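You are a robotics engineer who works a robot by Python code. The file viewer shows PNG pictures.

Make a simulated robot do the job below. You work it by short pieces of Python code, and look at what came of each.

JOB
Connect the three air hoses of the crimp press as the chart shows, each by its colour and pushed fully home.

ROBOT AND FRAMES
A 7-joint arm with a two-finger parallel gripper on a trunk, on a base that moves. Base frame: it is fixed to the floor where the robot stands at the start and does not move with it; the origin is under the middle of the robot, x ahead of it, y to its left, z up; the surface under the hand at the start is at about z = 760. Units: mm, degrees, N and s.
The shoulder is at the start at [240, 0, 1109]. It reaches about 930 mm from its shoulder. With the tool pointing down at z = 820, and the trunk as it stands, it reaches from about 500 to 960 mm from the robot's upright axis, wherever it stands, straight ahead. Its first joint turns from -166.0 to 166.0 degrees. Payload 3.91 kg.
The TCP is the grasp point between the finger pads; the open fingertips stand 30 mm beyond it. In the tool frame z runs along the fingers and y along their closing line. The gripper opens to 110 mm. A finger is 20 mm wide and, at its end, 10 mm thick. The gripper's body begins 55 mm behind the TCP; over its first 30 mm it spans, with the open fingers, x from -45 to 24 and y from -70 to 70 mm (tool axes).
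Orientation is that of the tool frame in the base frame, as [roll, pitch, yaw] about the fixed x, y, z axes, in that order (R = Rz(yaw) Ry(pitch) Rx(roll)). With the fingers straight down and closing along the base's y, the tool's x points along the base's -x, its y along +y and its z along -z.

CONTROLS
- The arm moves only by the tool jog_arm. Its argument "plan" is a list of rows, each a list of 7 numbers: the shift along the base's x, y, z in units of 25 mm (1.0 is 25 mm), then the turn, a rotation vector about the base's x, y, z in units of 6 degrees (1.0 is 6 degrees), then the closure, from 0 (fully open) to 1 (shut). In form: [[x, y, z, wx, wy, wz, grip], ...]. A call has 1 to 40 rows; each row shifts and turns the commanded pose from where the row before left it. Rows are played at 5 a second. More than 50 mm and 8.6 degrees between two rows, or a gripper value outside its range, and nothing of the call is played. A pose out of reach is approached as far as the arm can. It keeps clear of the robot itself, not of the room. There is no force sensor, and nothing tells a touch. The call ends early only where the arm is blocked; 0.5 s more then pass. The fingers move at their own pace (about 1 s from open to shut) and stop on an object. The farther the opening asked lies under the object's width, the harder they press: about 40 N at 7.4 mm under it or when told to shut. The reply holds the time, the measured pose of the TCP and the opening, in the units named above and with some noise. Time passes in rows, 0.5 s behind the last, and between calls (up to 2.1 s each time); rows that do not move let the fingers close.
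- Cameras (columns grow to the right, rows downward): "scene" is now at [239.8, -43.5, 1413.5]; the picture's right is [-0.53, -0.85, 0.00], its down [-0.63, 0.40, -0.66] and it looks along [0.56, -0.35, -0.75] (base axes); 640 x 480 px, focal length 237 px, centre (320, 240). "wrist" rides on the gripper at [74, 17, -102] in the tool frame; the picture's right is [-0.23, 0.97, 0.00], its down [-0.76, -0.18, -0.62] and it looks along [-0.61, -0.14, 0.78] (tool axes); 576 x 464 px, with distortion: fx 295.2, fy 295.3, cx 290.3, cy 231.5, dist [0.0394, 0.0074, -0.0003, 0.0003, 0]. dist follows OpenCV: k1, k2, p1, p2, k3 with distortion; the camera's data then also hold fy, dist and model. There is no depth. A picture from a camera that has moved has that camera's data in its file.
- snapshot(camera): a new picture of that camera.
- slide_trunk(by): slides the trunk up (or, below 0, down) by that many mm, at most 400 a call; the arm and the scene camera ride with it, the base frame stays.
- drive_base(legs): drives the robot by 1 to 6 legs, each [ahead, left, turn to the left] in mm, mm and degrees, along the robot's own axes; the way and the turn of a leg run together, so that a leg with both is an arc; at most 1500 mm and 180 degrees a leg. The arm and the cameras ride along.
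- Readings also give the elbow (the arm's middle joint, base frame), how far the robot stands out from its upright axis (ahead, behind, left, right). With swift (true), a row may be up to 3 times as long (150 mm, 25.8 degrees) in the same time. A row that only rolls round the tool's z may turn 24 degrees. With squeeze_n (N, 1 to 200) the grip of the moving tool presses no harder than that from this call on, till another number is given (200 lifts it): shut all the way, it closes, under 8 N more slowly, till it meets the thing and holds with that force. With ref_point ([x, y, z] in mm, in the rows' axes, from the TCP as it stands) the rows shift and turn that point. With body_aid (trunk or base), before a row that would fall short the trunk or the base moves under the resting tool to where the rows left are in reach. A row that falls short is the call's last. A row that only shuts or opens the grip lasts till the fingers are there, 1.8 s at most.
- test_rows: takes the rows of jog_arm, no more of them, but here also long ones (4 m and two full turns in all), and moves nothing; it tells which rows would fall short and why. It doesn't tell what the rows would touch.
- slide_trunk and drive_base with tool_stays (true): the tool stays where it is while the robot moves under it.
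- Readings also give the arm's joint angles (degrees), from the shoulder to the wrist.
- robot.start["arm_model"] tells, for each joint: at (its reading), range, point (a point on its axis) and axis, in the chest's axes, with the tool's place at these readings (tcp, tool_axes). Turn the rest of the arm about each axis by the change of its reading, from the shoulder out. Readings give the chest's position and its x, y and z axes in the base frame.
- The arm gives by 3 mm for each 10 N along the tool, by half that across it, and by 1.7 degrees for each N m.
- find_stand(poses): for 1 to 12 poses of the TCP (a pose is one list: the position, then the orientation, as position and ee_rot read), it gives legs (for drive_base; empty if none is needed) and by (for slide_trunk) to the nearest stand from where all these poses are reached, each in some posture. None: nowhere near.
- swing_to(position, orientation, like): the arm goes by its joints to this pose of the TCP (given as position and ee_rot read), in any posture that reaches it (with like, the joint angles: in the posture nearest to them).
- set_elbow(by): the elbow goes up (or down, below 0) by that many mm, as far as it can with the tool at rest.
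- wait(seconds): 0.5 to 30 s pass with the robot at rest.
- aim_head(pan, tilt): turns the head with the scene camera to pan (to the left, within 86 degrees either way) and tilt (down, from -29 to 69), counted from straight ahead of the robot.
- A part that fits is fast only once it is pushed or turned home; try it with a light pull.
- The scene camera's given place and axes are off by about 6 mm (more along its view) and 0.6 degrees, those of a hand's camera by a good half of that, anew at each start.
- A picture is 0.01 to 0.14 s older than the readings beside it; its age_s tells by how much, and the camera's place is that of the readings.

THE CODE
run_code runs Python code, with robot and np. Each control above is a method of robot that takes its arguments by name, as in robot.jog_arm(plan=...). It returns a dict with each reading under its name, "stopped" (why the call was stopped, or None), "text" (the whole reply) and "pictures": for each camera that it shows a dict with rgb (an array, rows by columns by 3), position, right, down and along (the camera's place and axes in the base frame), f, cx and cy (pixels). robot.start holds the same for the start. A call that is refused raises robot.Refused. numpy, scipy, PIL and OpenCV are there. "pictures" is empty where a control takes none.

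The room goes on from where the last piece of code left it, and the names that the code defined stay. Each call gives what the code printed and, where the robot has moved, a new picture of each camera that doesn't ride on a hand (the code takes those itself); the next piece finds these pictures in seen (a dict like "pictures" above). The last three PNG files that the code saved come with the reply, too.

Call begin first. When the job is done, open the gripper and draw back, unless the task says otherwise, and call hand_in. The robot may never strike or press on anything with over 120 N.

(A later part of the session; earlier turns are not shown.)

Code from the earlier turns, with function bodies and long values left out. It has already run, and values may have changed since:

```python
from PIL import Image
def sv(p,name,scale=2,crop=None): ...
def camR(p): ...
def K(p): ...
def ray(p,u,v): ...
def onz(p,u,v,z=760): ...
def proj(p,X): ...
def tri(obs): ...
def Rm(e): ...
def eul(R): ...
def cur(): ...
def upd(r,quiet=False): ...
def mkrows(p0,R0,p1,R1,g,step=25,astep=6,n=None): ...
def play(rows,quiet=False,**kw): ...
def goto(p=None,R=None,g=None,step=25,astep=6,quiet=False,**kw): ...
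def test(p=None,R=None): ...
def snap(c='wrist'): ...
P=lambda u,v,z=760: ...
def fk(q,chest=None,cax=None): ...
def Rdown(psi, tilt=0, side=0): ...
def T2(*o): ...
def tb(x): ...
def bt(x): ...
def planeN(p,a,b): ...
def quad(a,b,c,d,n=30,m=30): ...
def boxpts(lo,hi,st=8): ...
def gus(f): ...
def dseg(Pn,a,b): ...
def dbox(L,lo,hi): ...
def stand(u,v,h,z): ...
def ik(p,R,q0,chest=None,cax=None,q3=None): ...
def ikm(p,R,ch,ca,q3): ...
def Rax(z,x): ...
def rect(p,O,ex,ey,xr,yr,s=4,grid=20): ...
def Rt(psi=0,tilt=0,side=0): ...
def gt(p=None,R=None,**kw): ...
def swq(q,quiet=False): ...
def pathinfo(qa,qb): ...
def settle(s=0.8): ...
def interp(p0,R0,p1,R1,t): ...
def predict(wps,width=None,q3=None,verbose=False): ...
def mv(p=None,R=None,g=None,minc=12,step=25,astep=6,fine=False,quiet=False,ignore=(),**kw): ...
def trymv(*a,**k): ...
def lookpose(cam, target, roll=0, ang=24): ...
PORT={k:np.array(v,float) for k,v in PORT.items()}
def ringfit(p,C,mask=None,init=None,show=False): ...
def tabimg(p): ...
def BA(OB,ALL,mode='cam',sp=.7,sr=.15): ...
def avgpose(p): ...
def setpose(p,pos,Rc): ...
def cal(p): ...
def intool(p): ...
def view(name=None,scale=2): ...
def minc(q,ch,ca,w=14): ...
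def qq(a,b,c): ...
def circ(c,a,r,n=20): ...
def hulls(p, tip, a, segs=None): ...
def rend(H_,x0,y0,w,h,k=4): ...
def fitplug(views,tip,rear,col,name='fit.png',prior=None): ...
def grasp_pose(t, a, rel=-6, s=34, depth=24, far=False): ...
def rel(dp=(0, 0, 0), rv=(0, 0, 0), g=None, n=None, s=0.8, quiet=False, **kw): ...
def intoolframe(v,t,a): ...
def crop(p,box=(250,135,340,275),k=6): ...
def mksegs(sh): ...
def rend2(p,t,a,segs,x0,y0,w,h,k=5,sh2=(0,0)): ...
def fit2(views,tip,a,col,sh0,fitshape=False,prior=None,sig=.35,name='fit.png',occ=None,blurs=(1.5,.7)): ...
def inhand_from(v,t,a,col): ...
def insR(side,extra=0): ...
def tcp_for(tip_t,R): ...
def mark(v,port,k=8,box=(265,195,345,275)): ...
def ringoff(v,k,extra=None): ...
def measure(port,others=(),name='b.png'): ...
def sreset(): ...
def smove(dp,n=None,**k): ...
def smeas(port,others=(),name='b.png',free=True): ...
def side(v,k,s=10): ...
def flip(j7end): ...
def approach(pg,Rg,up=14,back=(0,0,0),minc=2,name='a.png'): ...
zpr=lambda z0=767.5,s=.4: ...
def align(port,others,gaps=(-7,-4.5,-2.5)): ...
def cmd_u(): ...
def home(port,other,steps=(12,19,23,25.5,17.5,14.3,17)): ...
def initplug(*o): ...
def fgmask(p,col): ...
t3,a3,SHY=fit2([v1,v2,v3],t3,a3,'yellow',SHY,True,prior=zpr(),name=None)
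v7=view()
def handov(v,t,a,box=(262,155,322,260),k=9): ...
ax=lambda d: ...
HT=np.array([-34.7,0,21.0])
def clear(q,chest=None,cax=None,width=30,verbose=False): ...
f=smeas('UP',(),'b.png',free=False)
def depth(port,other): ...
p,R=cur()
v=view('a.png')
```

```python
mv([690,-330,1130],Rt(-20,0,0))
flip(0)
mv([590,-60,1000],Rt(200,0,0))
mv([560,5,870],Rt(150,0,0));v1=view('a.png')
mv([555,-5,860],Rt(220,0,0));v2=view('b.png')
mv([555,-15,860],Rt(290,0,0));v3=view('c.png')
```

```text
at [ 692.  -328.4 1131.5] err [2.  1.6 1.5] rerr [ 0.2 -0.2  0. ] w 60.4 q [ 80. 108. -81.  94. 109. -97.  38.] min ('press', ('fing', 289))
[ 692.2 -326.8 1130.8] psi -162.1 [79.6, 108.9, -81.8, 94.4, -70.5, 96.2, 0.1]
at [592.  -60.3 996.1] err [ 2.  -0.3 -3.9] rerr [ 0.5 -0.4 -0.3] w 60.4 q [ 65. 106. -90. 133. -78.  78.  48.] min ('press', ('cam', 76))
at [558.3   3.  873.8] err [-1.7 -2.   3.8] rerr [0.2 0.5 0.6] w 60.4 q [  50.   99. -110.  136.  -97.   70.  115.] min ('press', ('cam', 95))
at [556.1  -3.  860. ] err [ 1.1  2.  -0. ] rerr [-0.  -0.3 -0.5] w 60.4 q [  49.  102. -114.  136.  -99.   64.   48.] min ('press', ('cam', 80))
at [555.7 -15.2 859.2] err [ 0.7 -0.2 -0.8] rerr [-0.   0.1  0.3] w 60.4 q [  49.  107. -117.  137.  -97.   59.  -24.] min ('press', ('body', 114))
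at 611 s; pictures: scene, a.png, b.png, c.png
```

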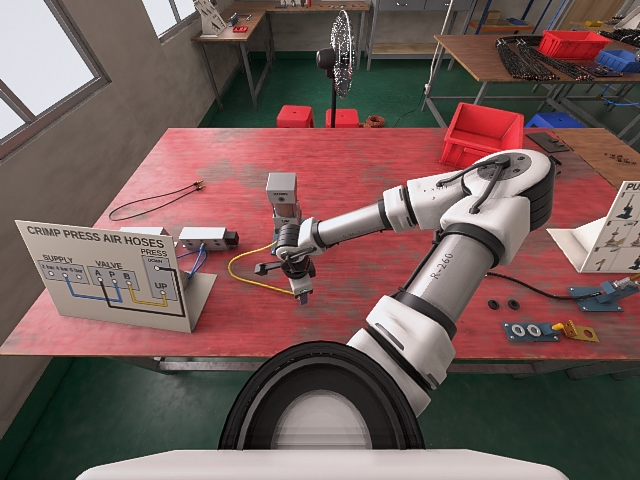

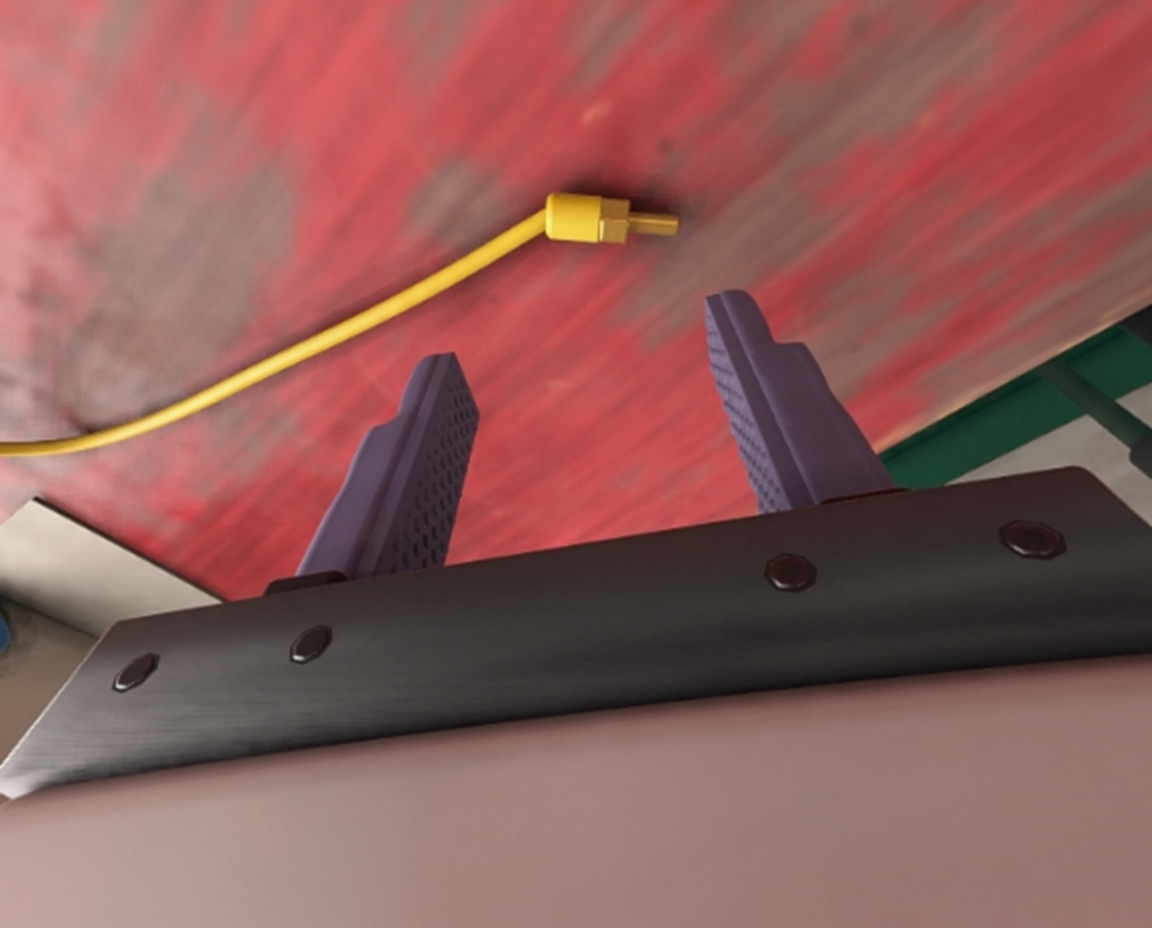

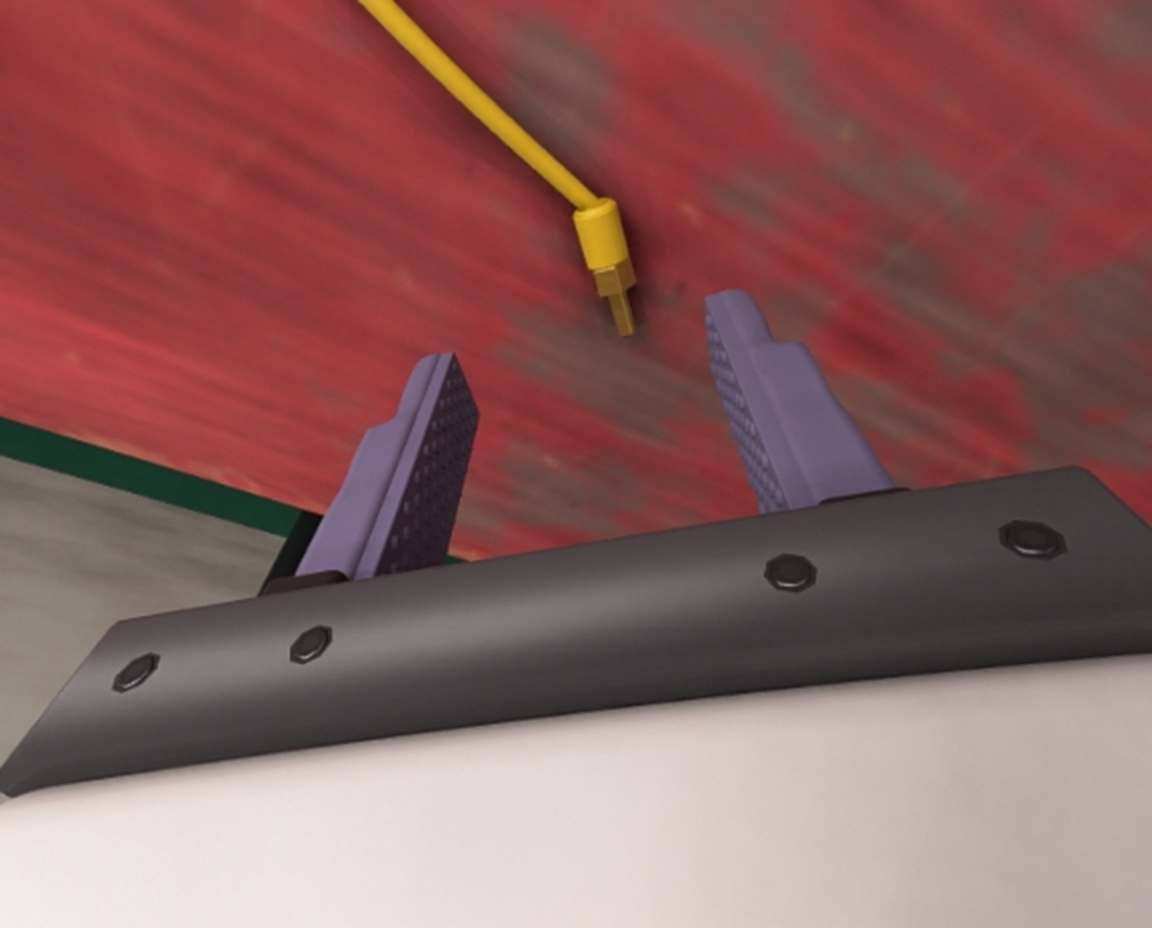

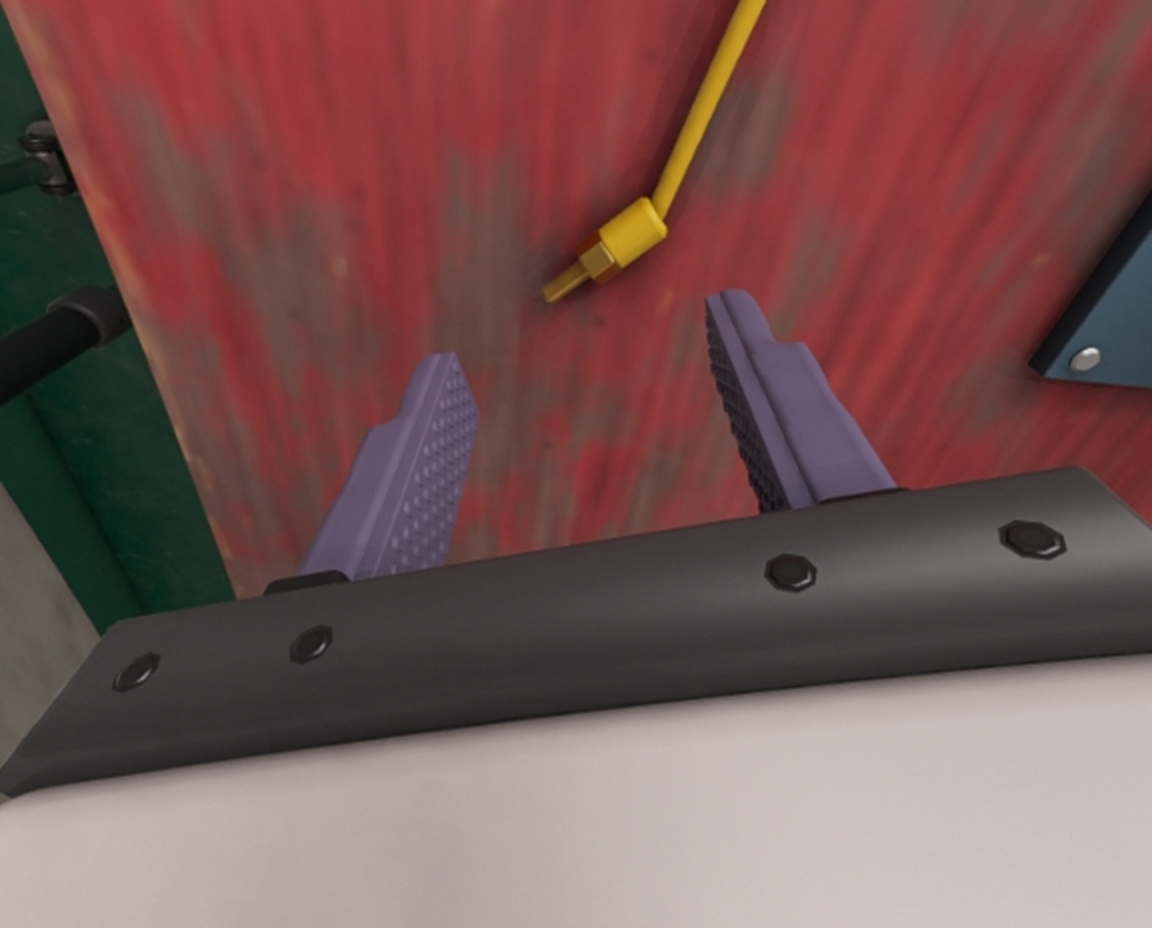

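```python
t4,a4=initplug((v1,679,225,546,217),(v2,627,334,594,203),(v3,546,297,658,213))
t4,a4,_=fit2([v1,v2,v3],t4,a4,'yellow',SHY,False,prior=zpr(),blurs=(2.5,1.5,.7))
pg,Rg=grasp_pose(t4,a4,rel=-4,s=34.5,depth=23.8);cz=min((pg+Rg@[x,0,30])[2] for x in(-10,10));pg[2]+=max(0,760.9-cz);print(tb(pg),cz)
mv(tb(pg)+[0,0,45],Rg,g=.71)
v4=view()
v5=approach(pg,Rg,up=18)
t4,a4,_=fit2([v1,v2,v3,v4],t4,a4,'yellow',SHY,False,prior=zpr())
tt,aa=intoolframe(v5,t4,a4);print(tt,aa*100,np.degrees(np.arctan2(aa[2],aa[0])))
```

```text
tip [543.  -26.7 768.6] grip pt [567.9  -2.9 767.3] heading -136.3 pitch 2.2 shape [17.04, 25.13, 44.75, 8.22, 3.46, 7.37] shifts [ 0.4  0.1  0.1 -0.2  0.1 -0.1]
[567.4  -3.4 791.2] 760.7778739887855
at [567.2  -3.9 836.7] err [-0.1 -0.5  0.5] rerr [ 0.1 -0.1 -0. ] w 32.2 q [  49.   99. -117.  134. -104.   63.   43.] min ('press', ('cam', 74))
at [562.9  -3.3 808.8] err [-4.4  0.1 -0.4] rerr [ 0.1 -0.1 -0. ] w 32.2 q [  48.   96. -120.  132. -108.   62.   44.] min ('press', ('cam', 77))
at [568.4  -4.4 790.7] w 32.2 stop None q [  47.   95. -122.  130. -110.   61.   44.] min ('press', ('cam', 69))
tcp err [ 0.4 -1.  -0.7]
tip [543.1 -26.7 768.8] grip pt [568.   -2.9 767.2] heading -136.3 pitch 2.7 shape [17.04, 25.13, 44.75, 8.22, 3.46, 7.37] shifts [ 0.5  0.1  0.  -0.2  0.  -0.1  0.3 -0.6]
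[-33.9  -0.9  20.6] [99.7 -0.1  7.9] 4.5124831196934485
at 620 s; pictures: scene, a.png, fit.png
```

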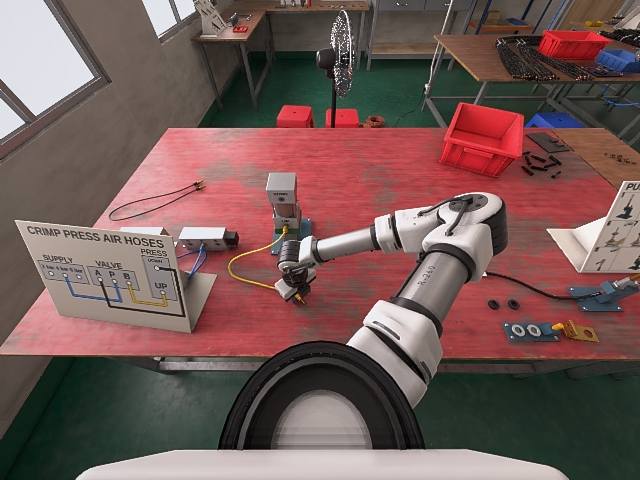

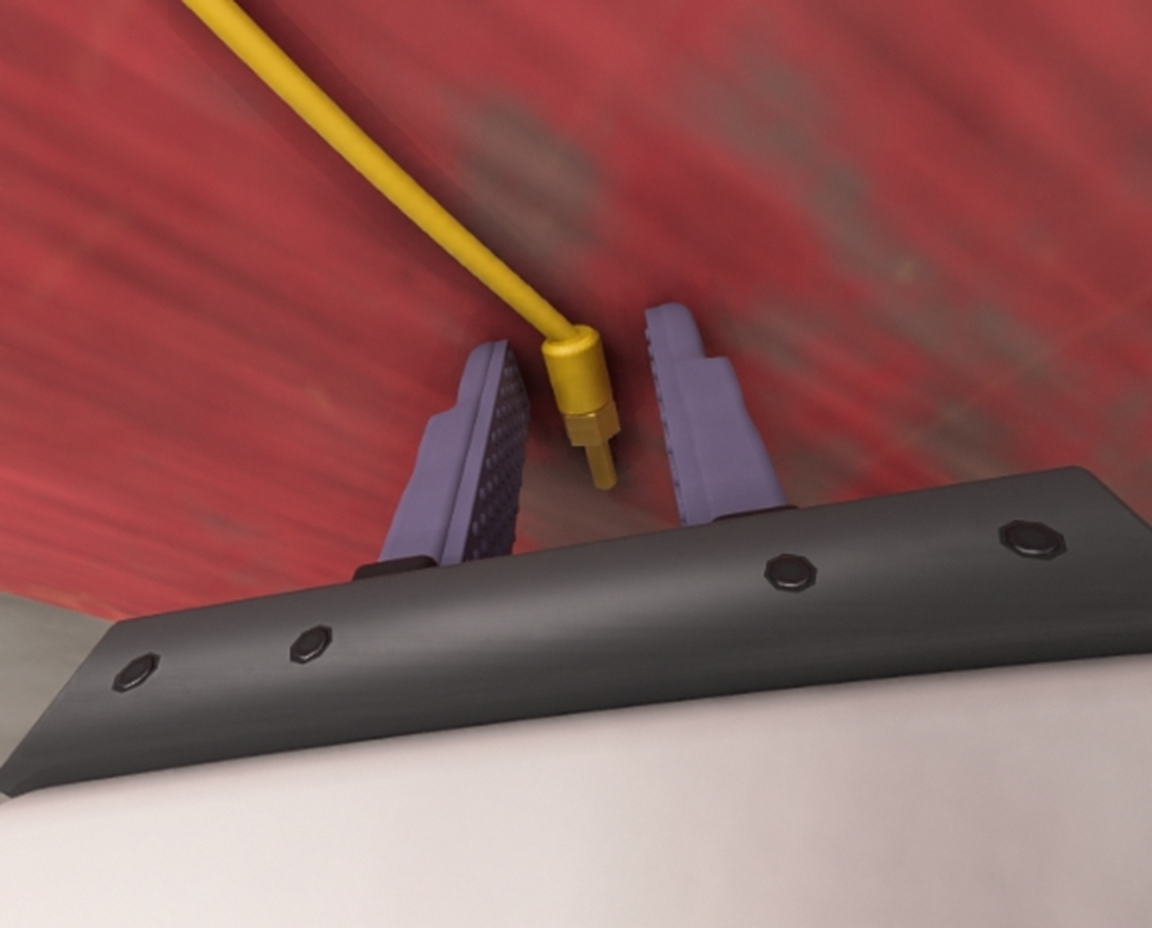

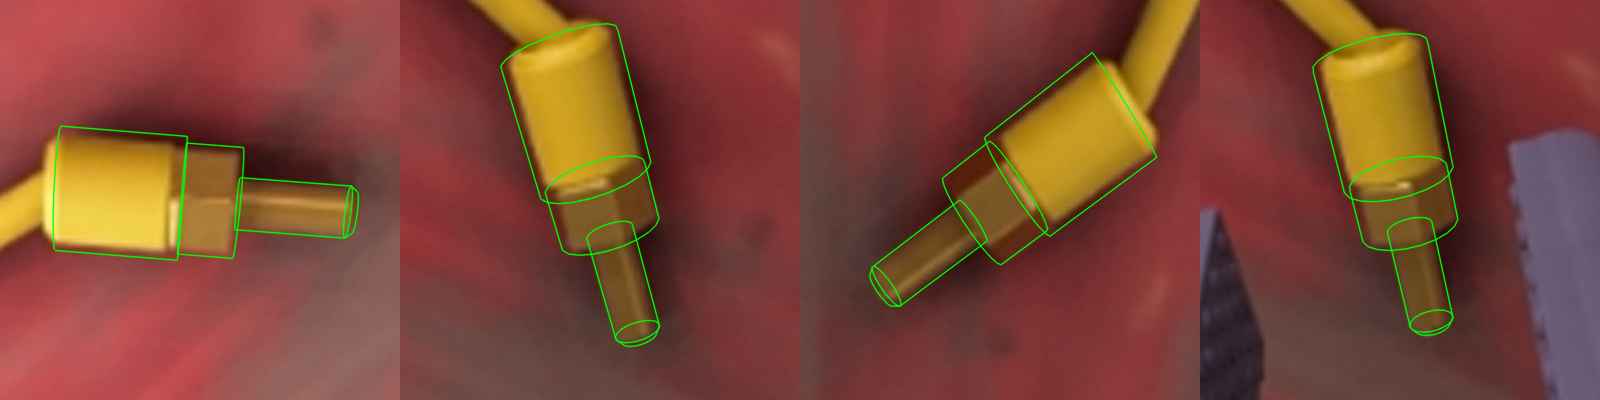

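```python
REFY=v7
rel(g=1.0,n=1,squeeze_n=14)
rel(g=1.0,n=3,squeeze_n=200)
rel([0,0,22],n=4)
v7=view()
HT=np.array([-33.5,0,21.2]);HA=ax(4.5);HELD=True
Image.fromarray(np.hstack([handov(REFY,np.array([-34.7,0,21.]),ax(4.5)),handov(v7,HT,HA),crop(v7,(262,155,322,260),9)])).save('a.png')
mv([590,20,930],Rt(255,-3,0),step=15)
s=snap('scene');sv(s,'s.png',4,crop=(160,170,400,380))
mv([650,120,950],Rt(310,-3,0),step=15)
s=snap('scene');sv(s,'s2.png',4,crop=(160,170,400,380))
```

```text
at [568.5  -4.3 790.7] w 14.2 stop None q [  47.   95. -122.  130. -110.   61.   44.] min ('press', ('cam', 69))
at [568.5  -4.3 790.6] w 13.7 stop None q [  47.   95. -122.  130. -110.   61.   44.] min ('press', ('cam', 69))
at [569.4  -4.4 813.5] w 13.7 stop None q [  48.   97. -120.  132. -107.   62.   43.] min ('press', ('cam', 70))
at [590.7  20.  927.8] err [ 0.7  0.  -2.2] rerr [-0.3  0.2  0. ] w 13.7 q [  49.  107. -103.  132.  -86.   66.    6.] min ('press', ('body', 77))
at [649.9 116.7 954.2] err [-0.1 -3.3  4.2] rerr [-0.1  0.1  0. ] w 13.7 q [ 32. 103. -99. 113. -79.  75. -50.] min ('press', ('body', 42))
at 633 s; pictures: scene, a.png, s.png, s2.png
```

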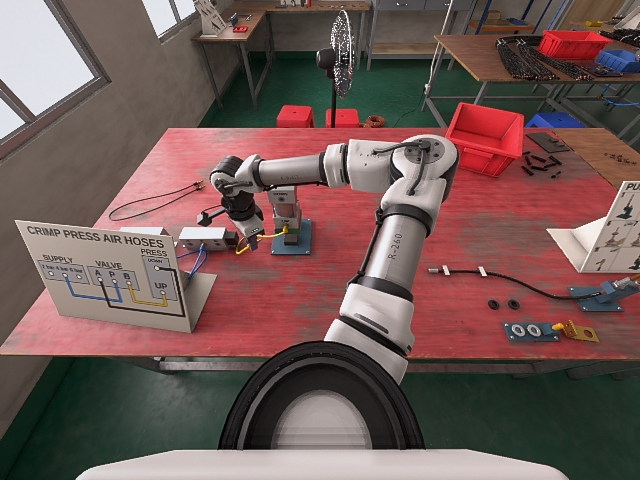

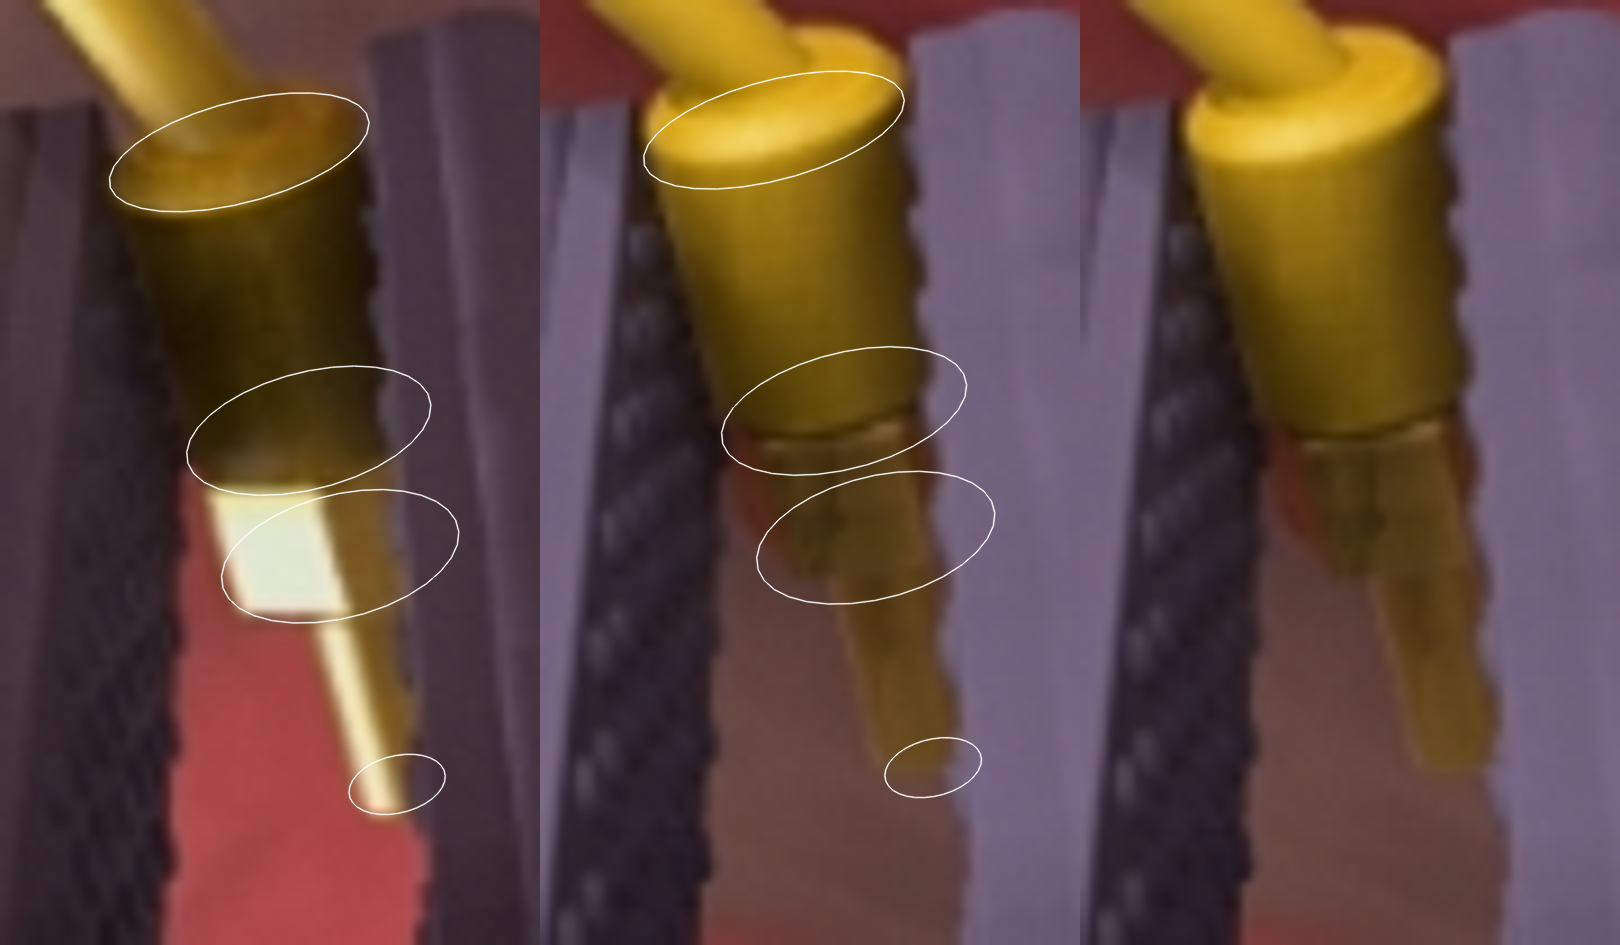

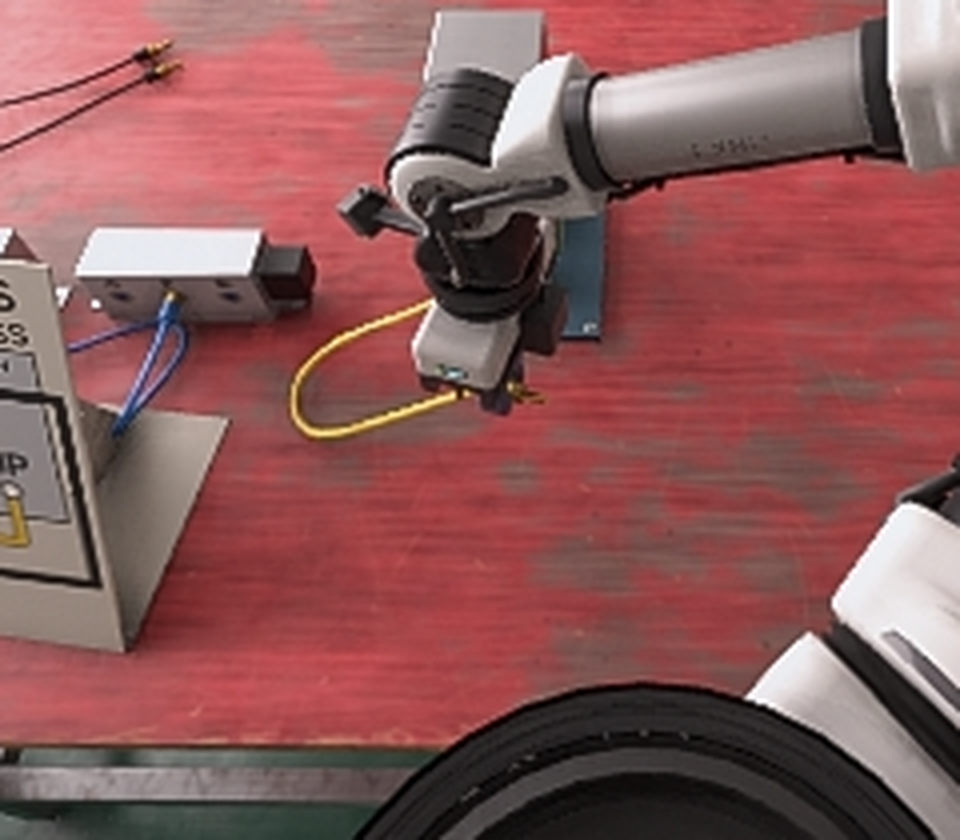

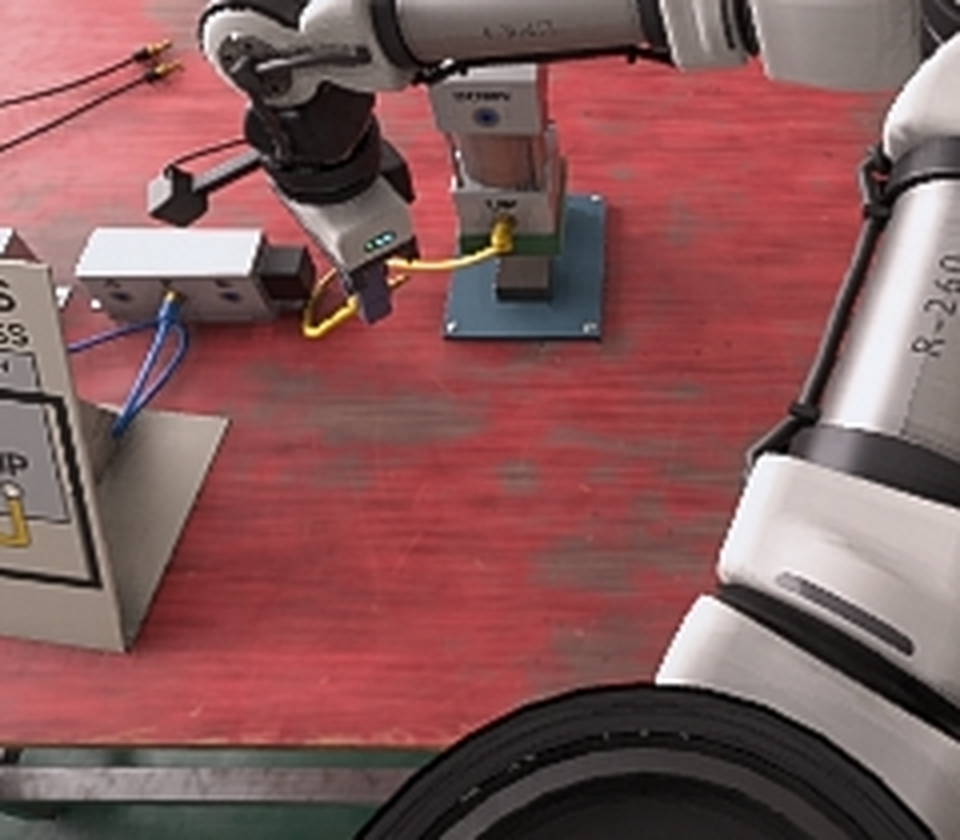

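```python
HT=np.array([-32.5,0,22.1])
mv([550,130,990],Rt(345,-3,0),step=15)
mv([500,120,950],Rt(355,-8,0),step=15)
s=snap('scene');sv(s,'s.png',4,crop=(160,170,400,380))
mv([620,170,960],Rt(360,-3,0),step=15)
mv([690,215,880],Rt(360,-3,5),step=15,minc=8)
s=snap('scene');sv(s,'s2.png',4,crop=(160,170,400,380));v=view('a.png')
```

```text
at [549.6 131.8 987.5] err [-0.4  1.8 -2.5] rerr [ 0.1  0.4 -0.2] w 13.7 q [ 31. 105. -92. 128. -76.  78. -70.] min ('chart', ('body', 79))
at [501.9 120.7 950. ] err [ 1.9  0.7 -0. ] rerr [ 0.2 -0.2  0.3] w 13.7 q [ 32. 101. -96. 134. -79.  76. -76.] min ('chart', ('body', 96))
at [619.4 168.9 961.2] err [-0.6 -1.1  1.2] rerr [ 0.1 -0.1 -0.2] w 13.7 q [ 24. 100. -97. 112. -80.  80. -92.] min ('chart', ('body', 32))
at [688.9 214.8 878.4] err [-1.1 -0.2 -1.6] rerr [ 0.1  0.  -0.2] w 13.7 q [  16.   91. -103.   95.  -86.   73. -102.] min ('chart', ('cam', 23))
at 646 s; pictures: scene, s.png, s2.png, a.png
```

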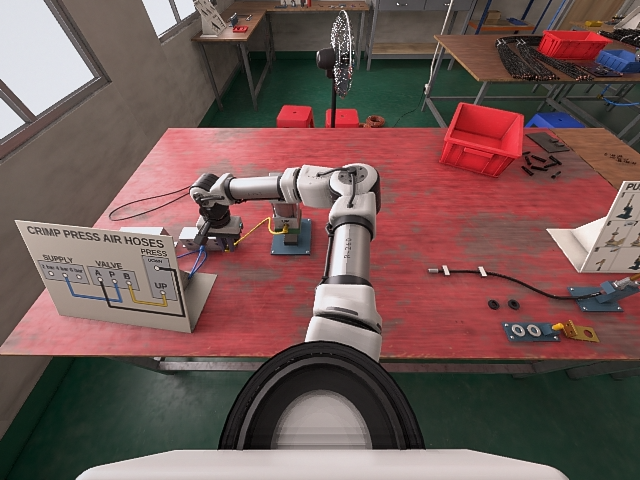

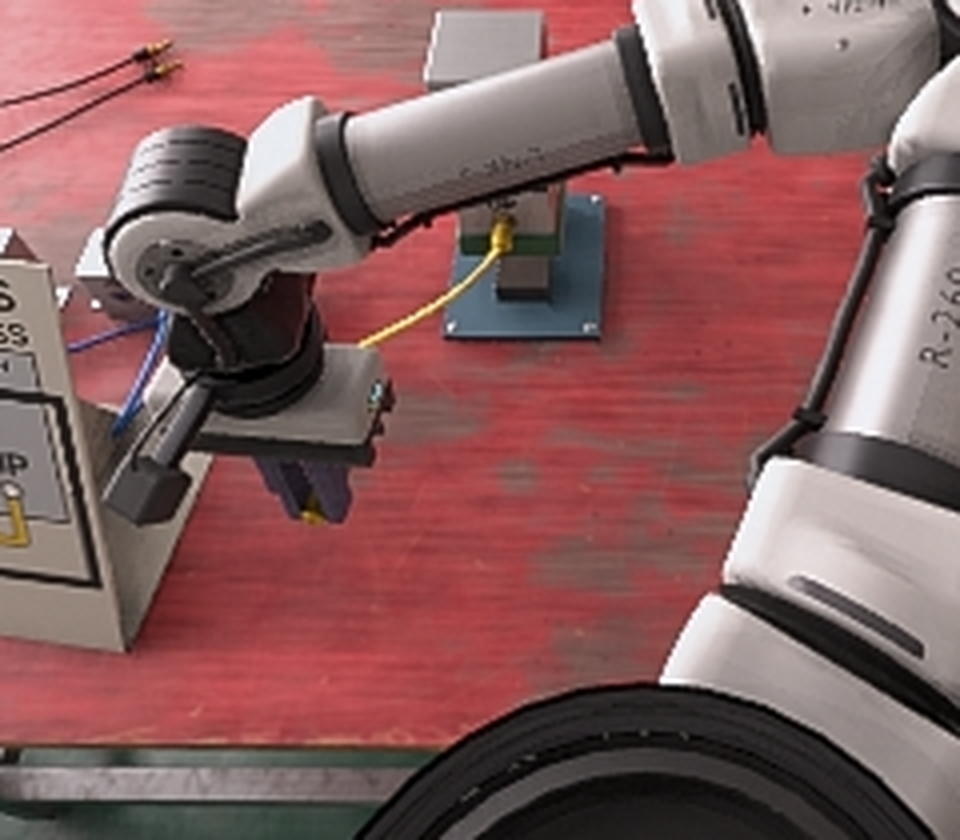

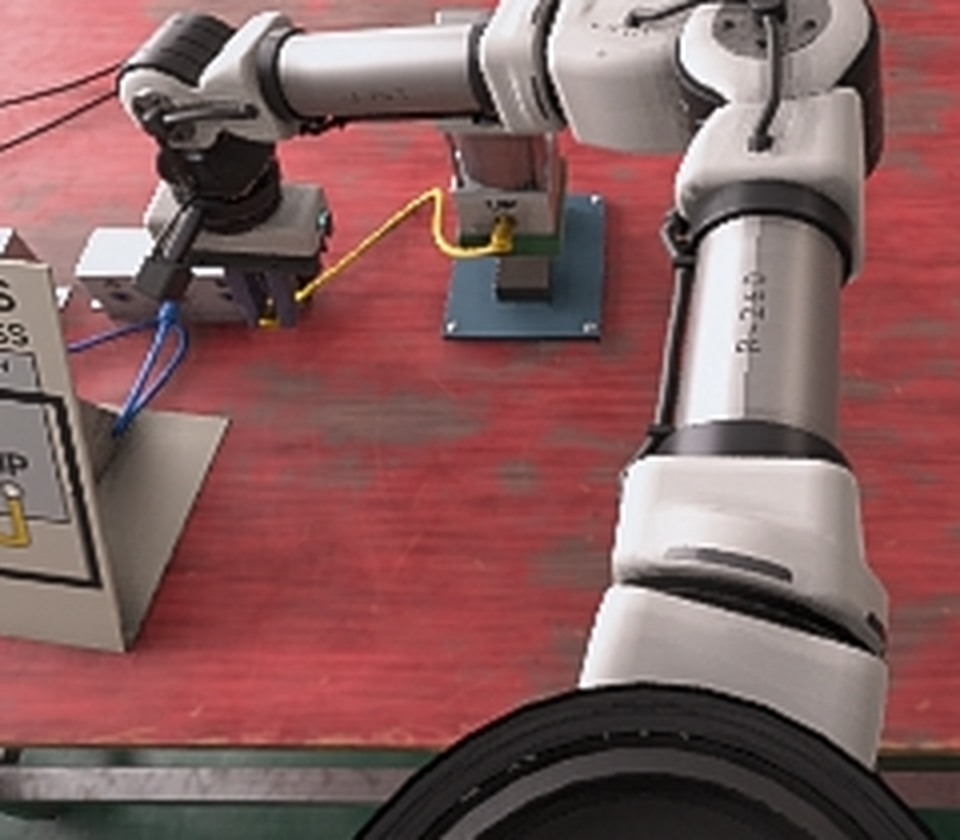

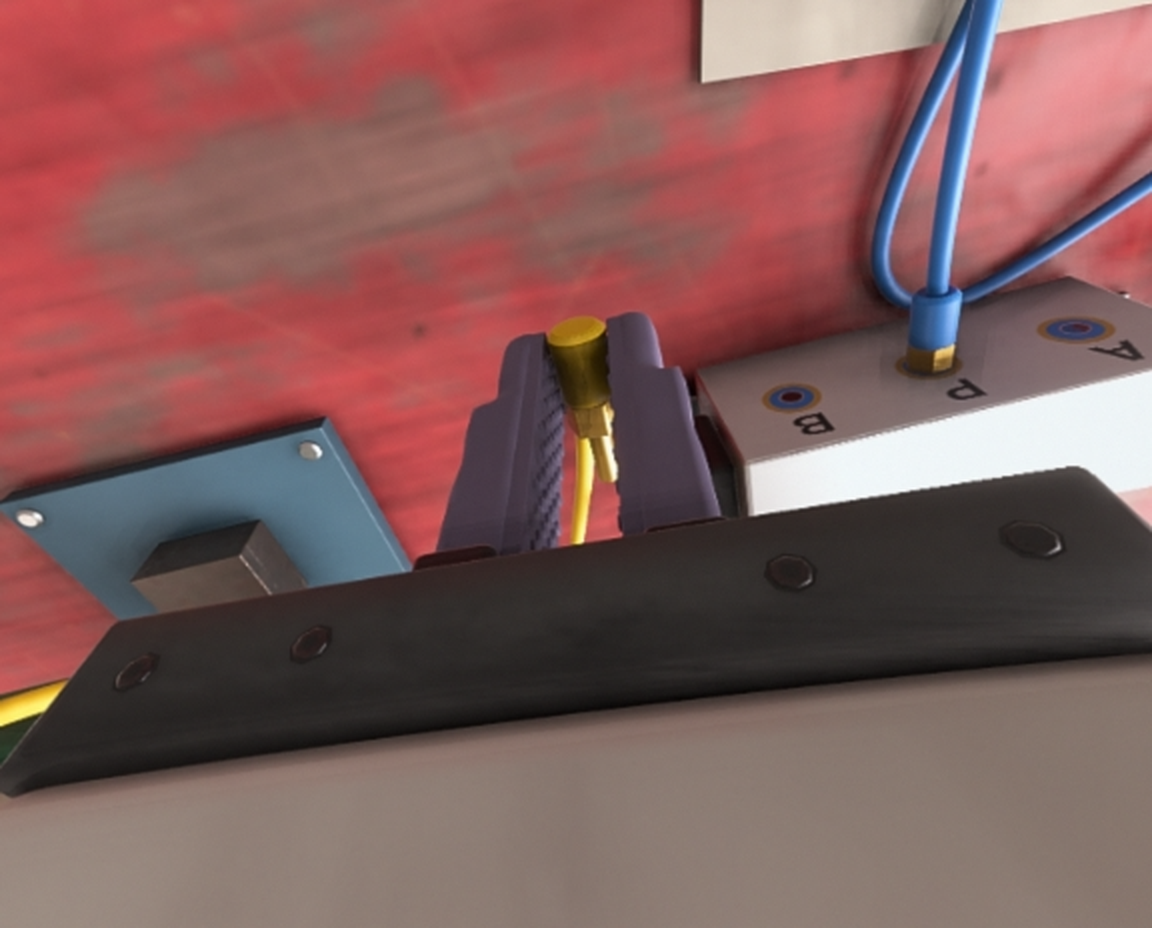

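```python
import inspect
print(cur())
p=snap('scene')
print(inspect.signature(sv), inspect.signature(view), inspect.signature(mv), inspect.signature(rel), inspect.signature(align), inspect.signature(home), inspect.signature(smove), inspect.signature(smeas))
sv(p,'s.png',2)
v=view('w.png')
```

```text
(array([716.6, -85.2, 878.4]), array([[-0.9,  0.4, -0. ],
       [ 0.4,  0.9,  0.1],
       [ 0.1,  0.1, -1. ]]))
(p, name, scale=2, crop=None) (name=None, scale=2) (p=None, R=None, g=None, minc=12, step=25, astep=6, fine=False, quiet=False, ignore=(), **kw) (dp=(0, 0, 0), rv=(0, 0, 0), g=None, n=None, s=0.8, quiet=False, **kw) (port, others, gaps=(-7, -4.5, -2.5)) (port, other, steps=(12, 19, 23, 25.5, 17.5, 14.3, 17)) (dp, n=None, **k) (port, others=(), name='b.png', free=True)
at 646 s; pictures: s.png, w.png
```

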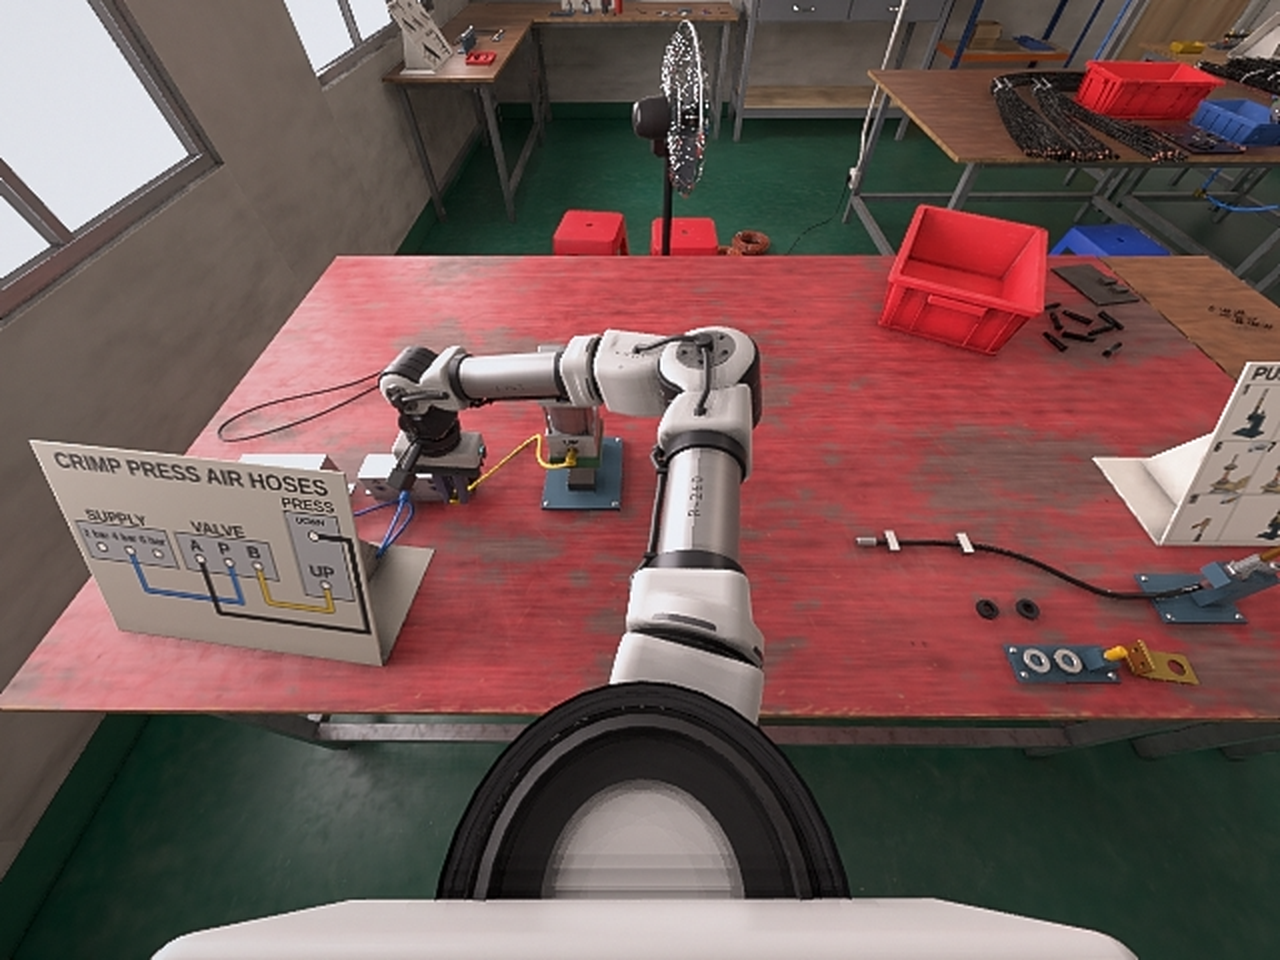

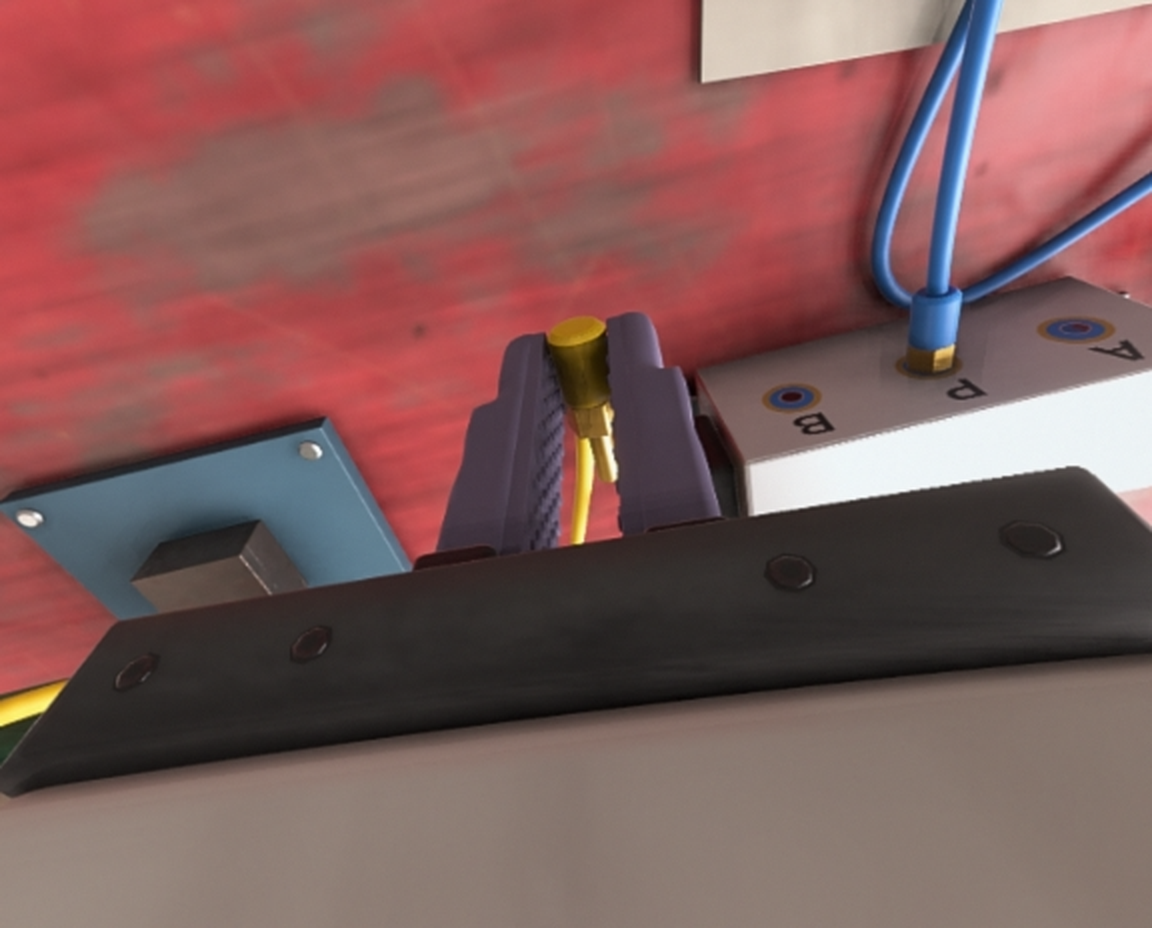

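```python
sv(p,'s.png',6,(170,170,330,290))
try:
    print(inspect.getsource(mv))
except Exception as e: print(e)
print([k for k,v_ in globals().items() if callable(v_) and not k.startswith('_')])
print(tb(cur()[0]))
```

```text
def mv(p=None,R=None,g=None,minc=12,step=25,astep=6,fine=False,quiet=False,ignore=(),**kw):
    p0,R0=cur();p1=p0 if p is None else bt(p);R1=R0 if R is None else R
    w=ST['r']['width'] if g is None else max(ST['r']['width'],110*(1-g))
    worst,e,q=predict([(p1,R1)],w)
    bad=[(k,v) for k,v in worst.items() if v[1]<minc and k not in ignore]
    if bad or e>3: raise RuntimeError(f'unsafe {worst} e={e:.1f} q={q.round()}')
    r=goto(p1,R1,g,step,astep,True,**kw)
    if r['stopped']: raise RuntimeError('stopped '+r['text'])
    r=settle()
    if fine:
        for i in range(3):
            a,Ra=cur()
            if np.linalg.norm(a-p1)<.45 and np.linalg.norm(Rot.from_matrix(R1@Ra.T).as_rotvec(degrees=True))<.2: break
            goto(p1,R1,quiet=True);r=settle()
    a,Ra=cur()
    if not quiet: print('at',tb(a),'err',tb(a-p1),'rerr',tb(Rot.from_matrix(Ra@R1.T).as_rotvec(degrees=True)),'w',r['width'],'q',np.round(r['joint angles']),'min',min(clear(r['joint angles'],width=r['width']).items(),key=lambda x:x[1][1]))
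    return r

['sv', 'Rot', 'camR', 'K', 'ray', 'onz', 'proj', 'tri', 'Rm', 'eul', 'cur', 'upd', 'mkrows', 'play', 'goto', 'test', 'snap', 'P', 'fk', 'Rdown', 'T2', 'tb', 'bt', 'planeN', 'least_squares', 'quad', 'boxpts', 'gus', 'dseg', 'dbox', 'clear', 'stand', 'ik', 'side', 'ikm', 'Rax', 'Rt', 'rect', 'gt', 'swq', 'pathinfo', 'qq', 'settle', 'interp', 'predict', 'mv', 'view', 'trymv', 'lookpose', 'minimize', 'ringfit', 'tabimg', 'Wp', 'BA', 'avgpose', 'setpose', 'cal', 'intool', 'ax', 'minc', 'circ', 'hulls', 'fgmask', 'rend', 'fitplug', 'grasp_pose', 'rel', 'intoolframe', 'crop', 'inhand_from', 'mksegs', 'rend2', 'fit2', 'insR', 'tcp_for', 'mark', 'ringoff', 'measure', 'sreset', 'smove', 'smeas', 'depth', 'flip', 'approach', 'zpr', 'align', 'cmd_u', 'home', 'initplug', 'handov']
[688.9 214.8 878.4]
at 646 s; pictures: s.png
```

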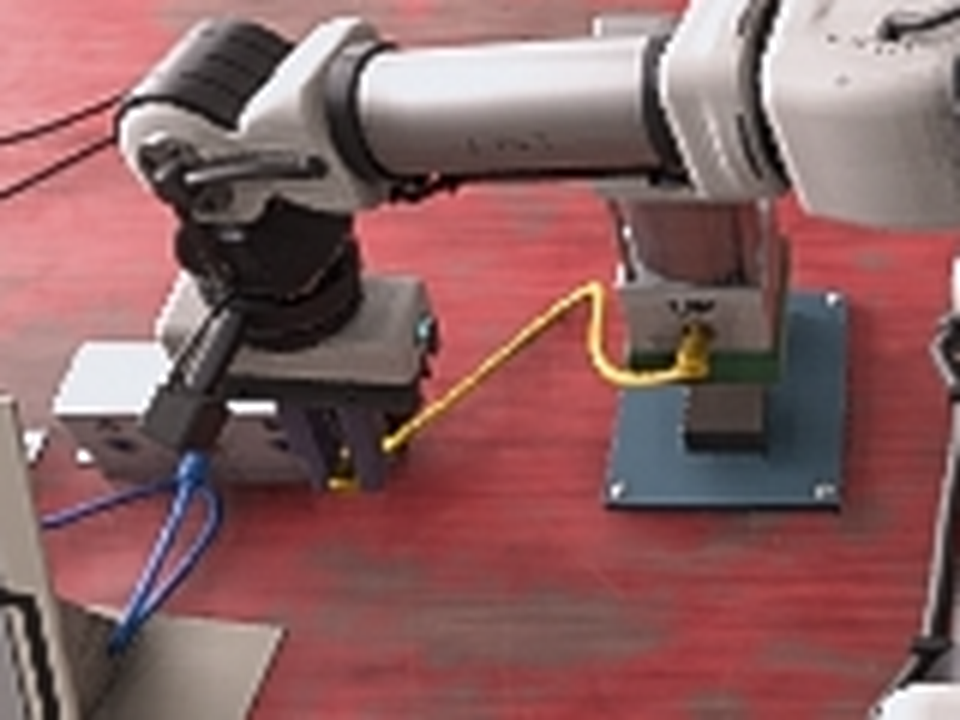

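```python
for pp in [(640,170,878),(560,150,870),(500,130,860),(470,120,850)]:
    w,e,q=predict([(bt(np.array(pp,float)),Rt(0,-3,5))])
    print(pp,min(w.items(),key=lambda x:x[1][1]),round(e,1),q.round())
```

```text
(640, 170, 878) ('chart', ('cam', 46)) 0.0 [  25.   91. -103.  109.  -90.   73.  -96.]
(560, 150, 870) ('chart', ('cam', 36)) 0.0 [  30.   86. -103.  124.  -98.   76.  -84.]
(500, 130, 860) ('chart', ('body', 33)) 0.0 [  35.   76. -103.  135. -107.   85.  -78.]
(470, 120, 850) ('chart', ('body', 33)) 0.0 [  40.   63. -103.  139. -115.   97.  -80.]
at 646 s; pictures: none, as the robot has not moved
```

```python
mv([640,160,878],Rt(0,-3,5))
mv([560,130,870],Rt(0,-3,5))
p=snap('scene');sv(p,'s0.png',4,(150,170,390,350))
mv([490,110,865],Rt(0,-3,5))
p=snap('scene');sv(p,'s.png',4,(150,170,390,350));v=view('w.png')
```

```text
at [640.  161.6 878.5] err [-0.   1.6  0.5] rerr [-0.4 -0.4  0.4] w 13.7 q [  25.   93. -104.  110.  -89.   71.  -96.] min ('chart', ('body', 58))
at [558.3 128.9 871.4] err [-1.7 -1.1  1.4] rerr [ 0.2  0.4 -0.2] w 13.7 q [  32.   94. -107.  126.  -94.   69.  -86.] min ('chart', ('body', 82))
at [491.2 111.9 863.4] err [ 1.2  1.9 -1.6] rerr [ 0.3  0.  -0.1] w 13.6 q [  34.   94. -110.  138. -101.   68.  -75.] min ('chart', ('body', 104))
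at 651 s; pictures: scene, s0.png, s.png, w.png
```

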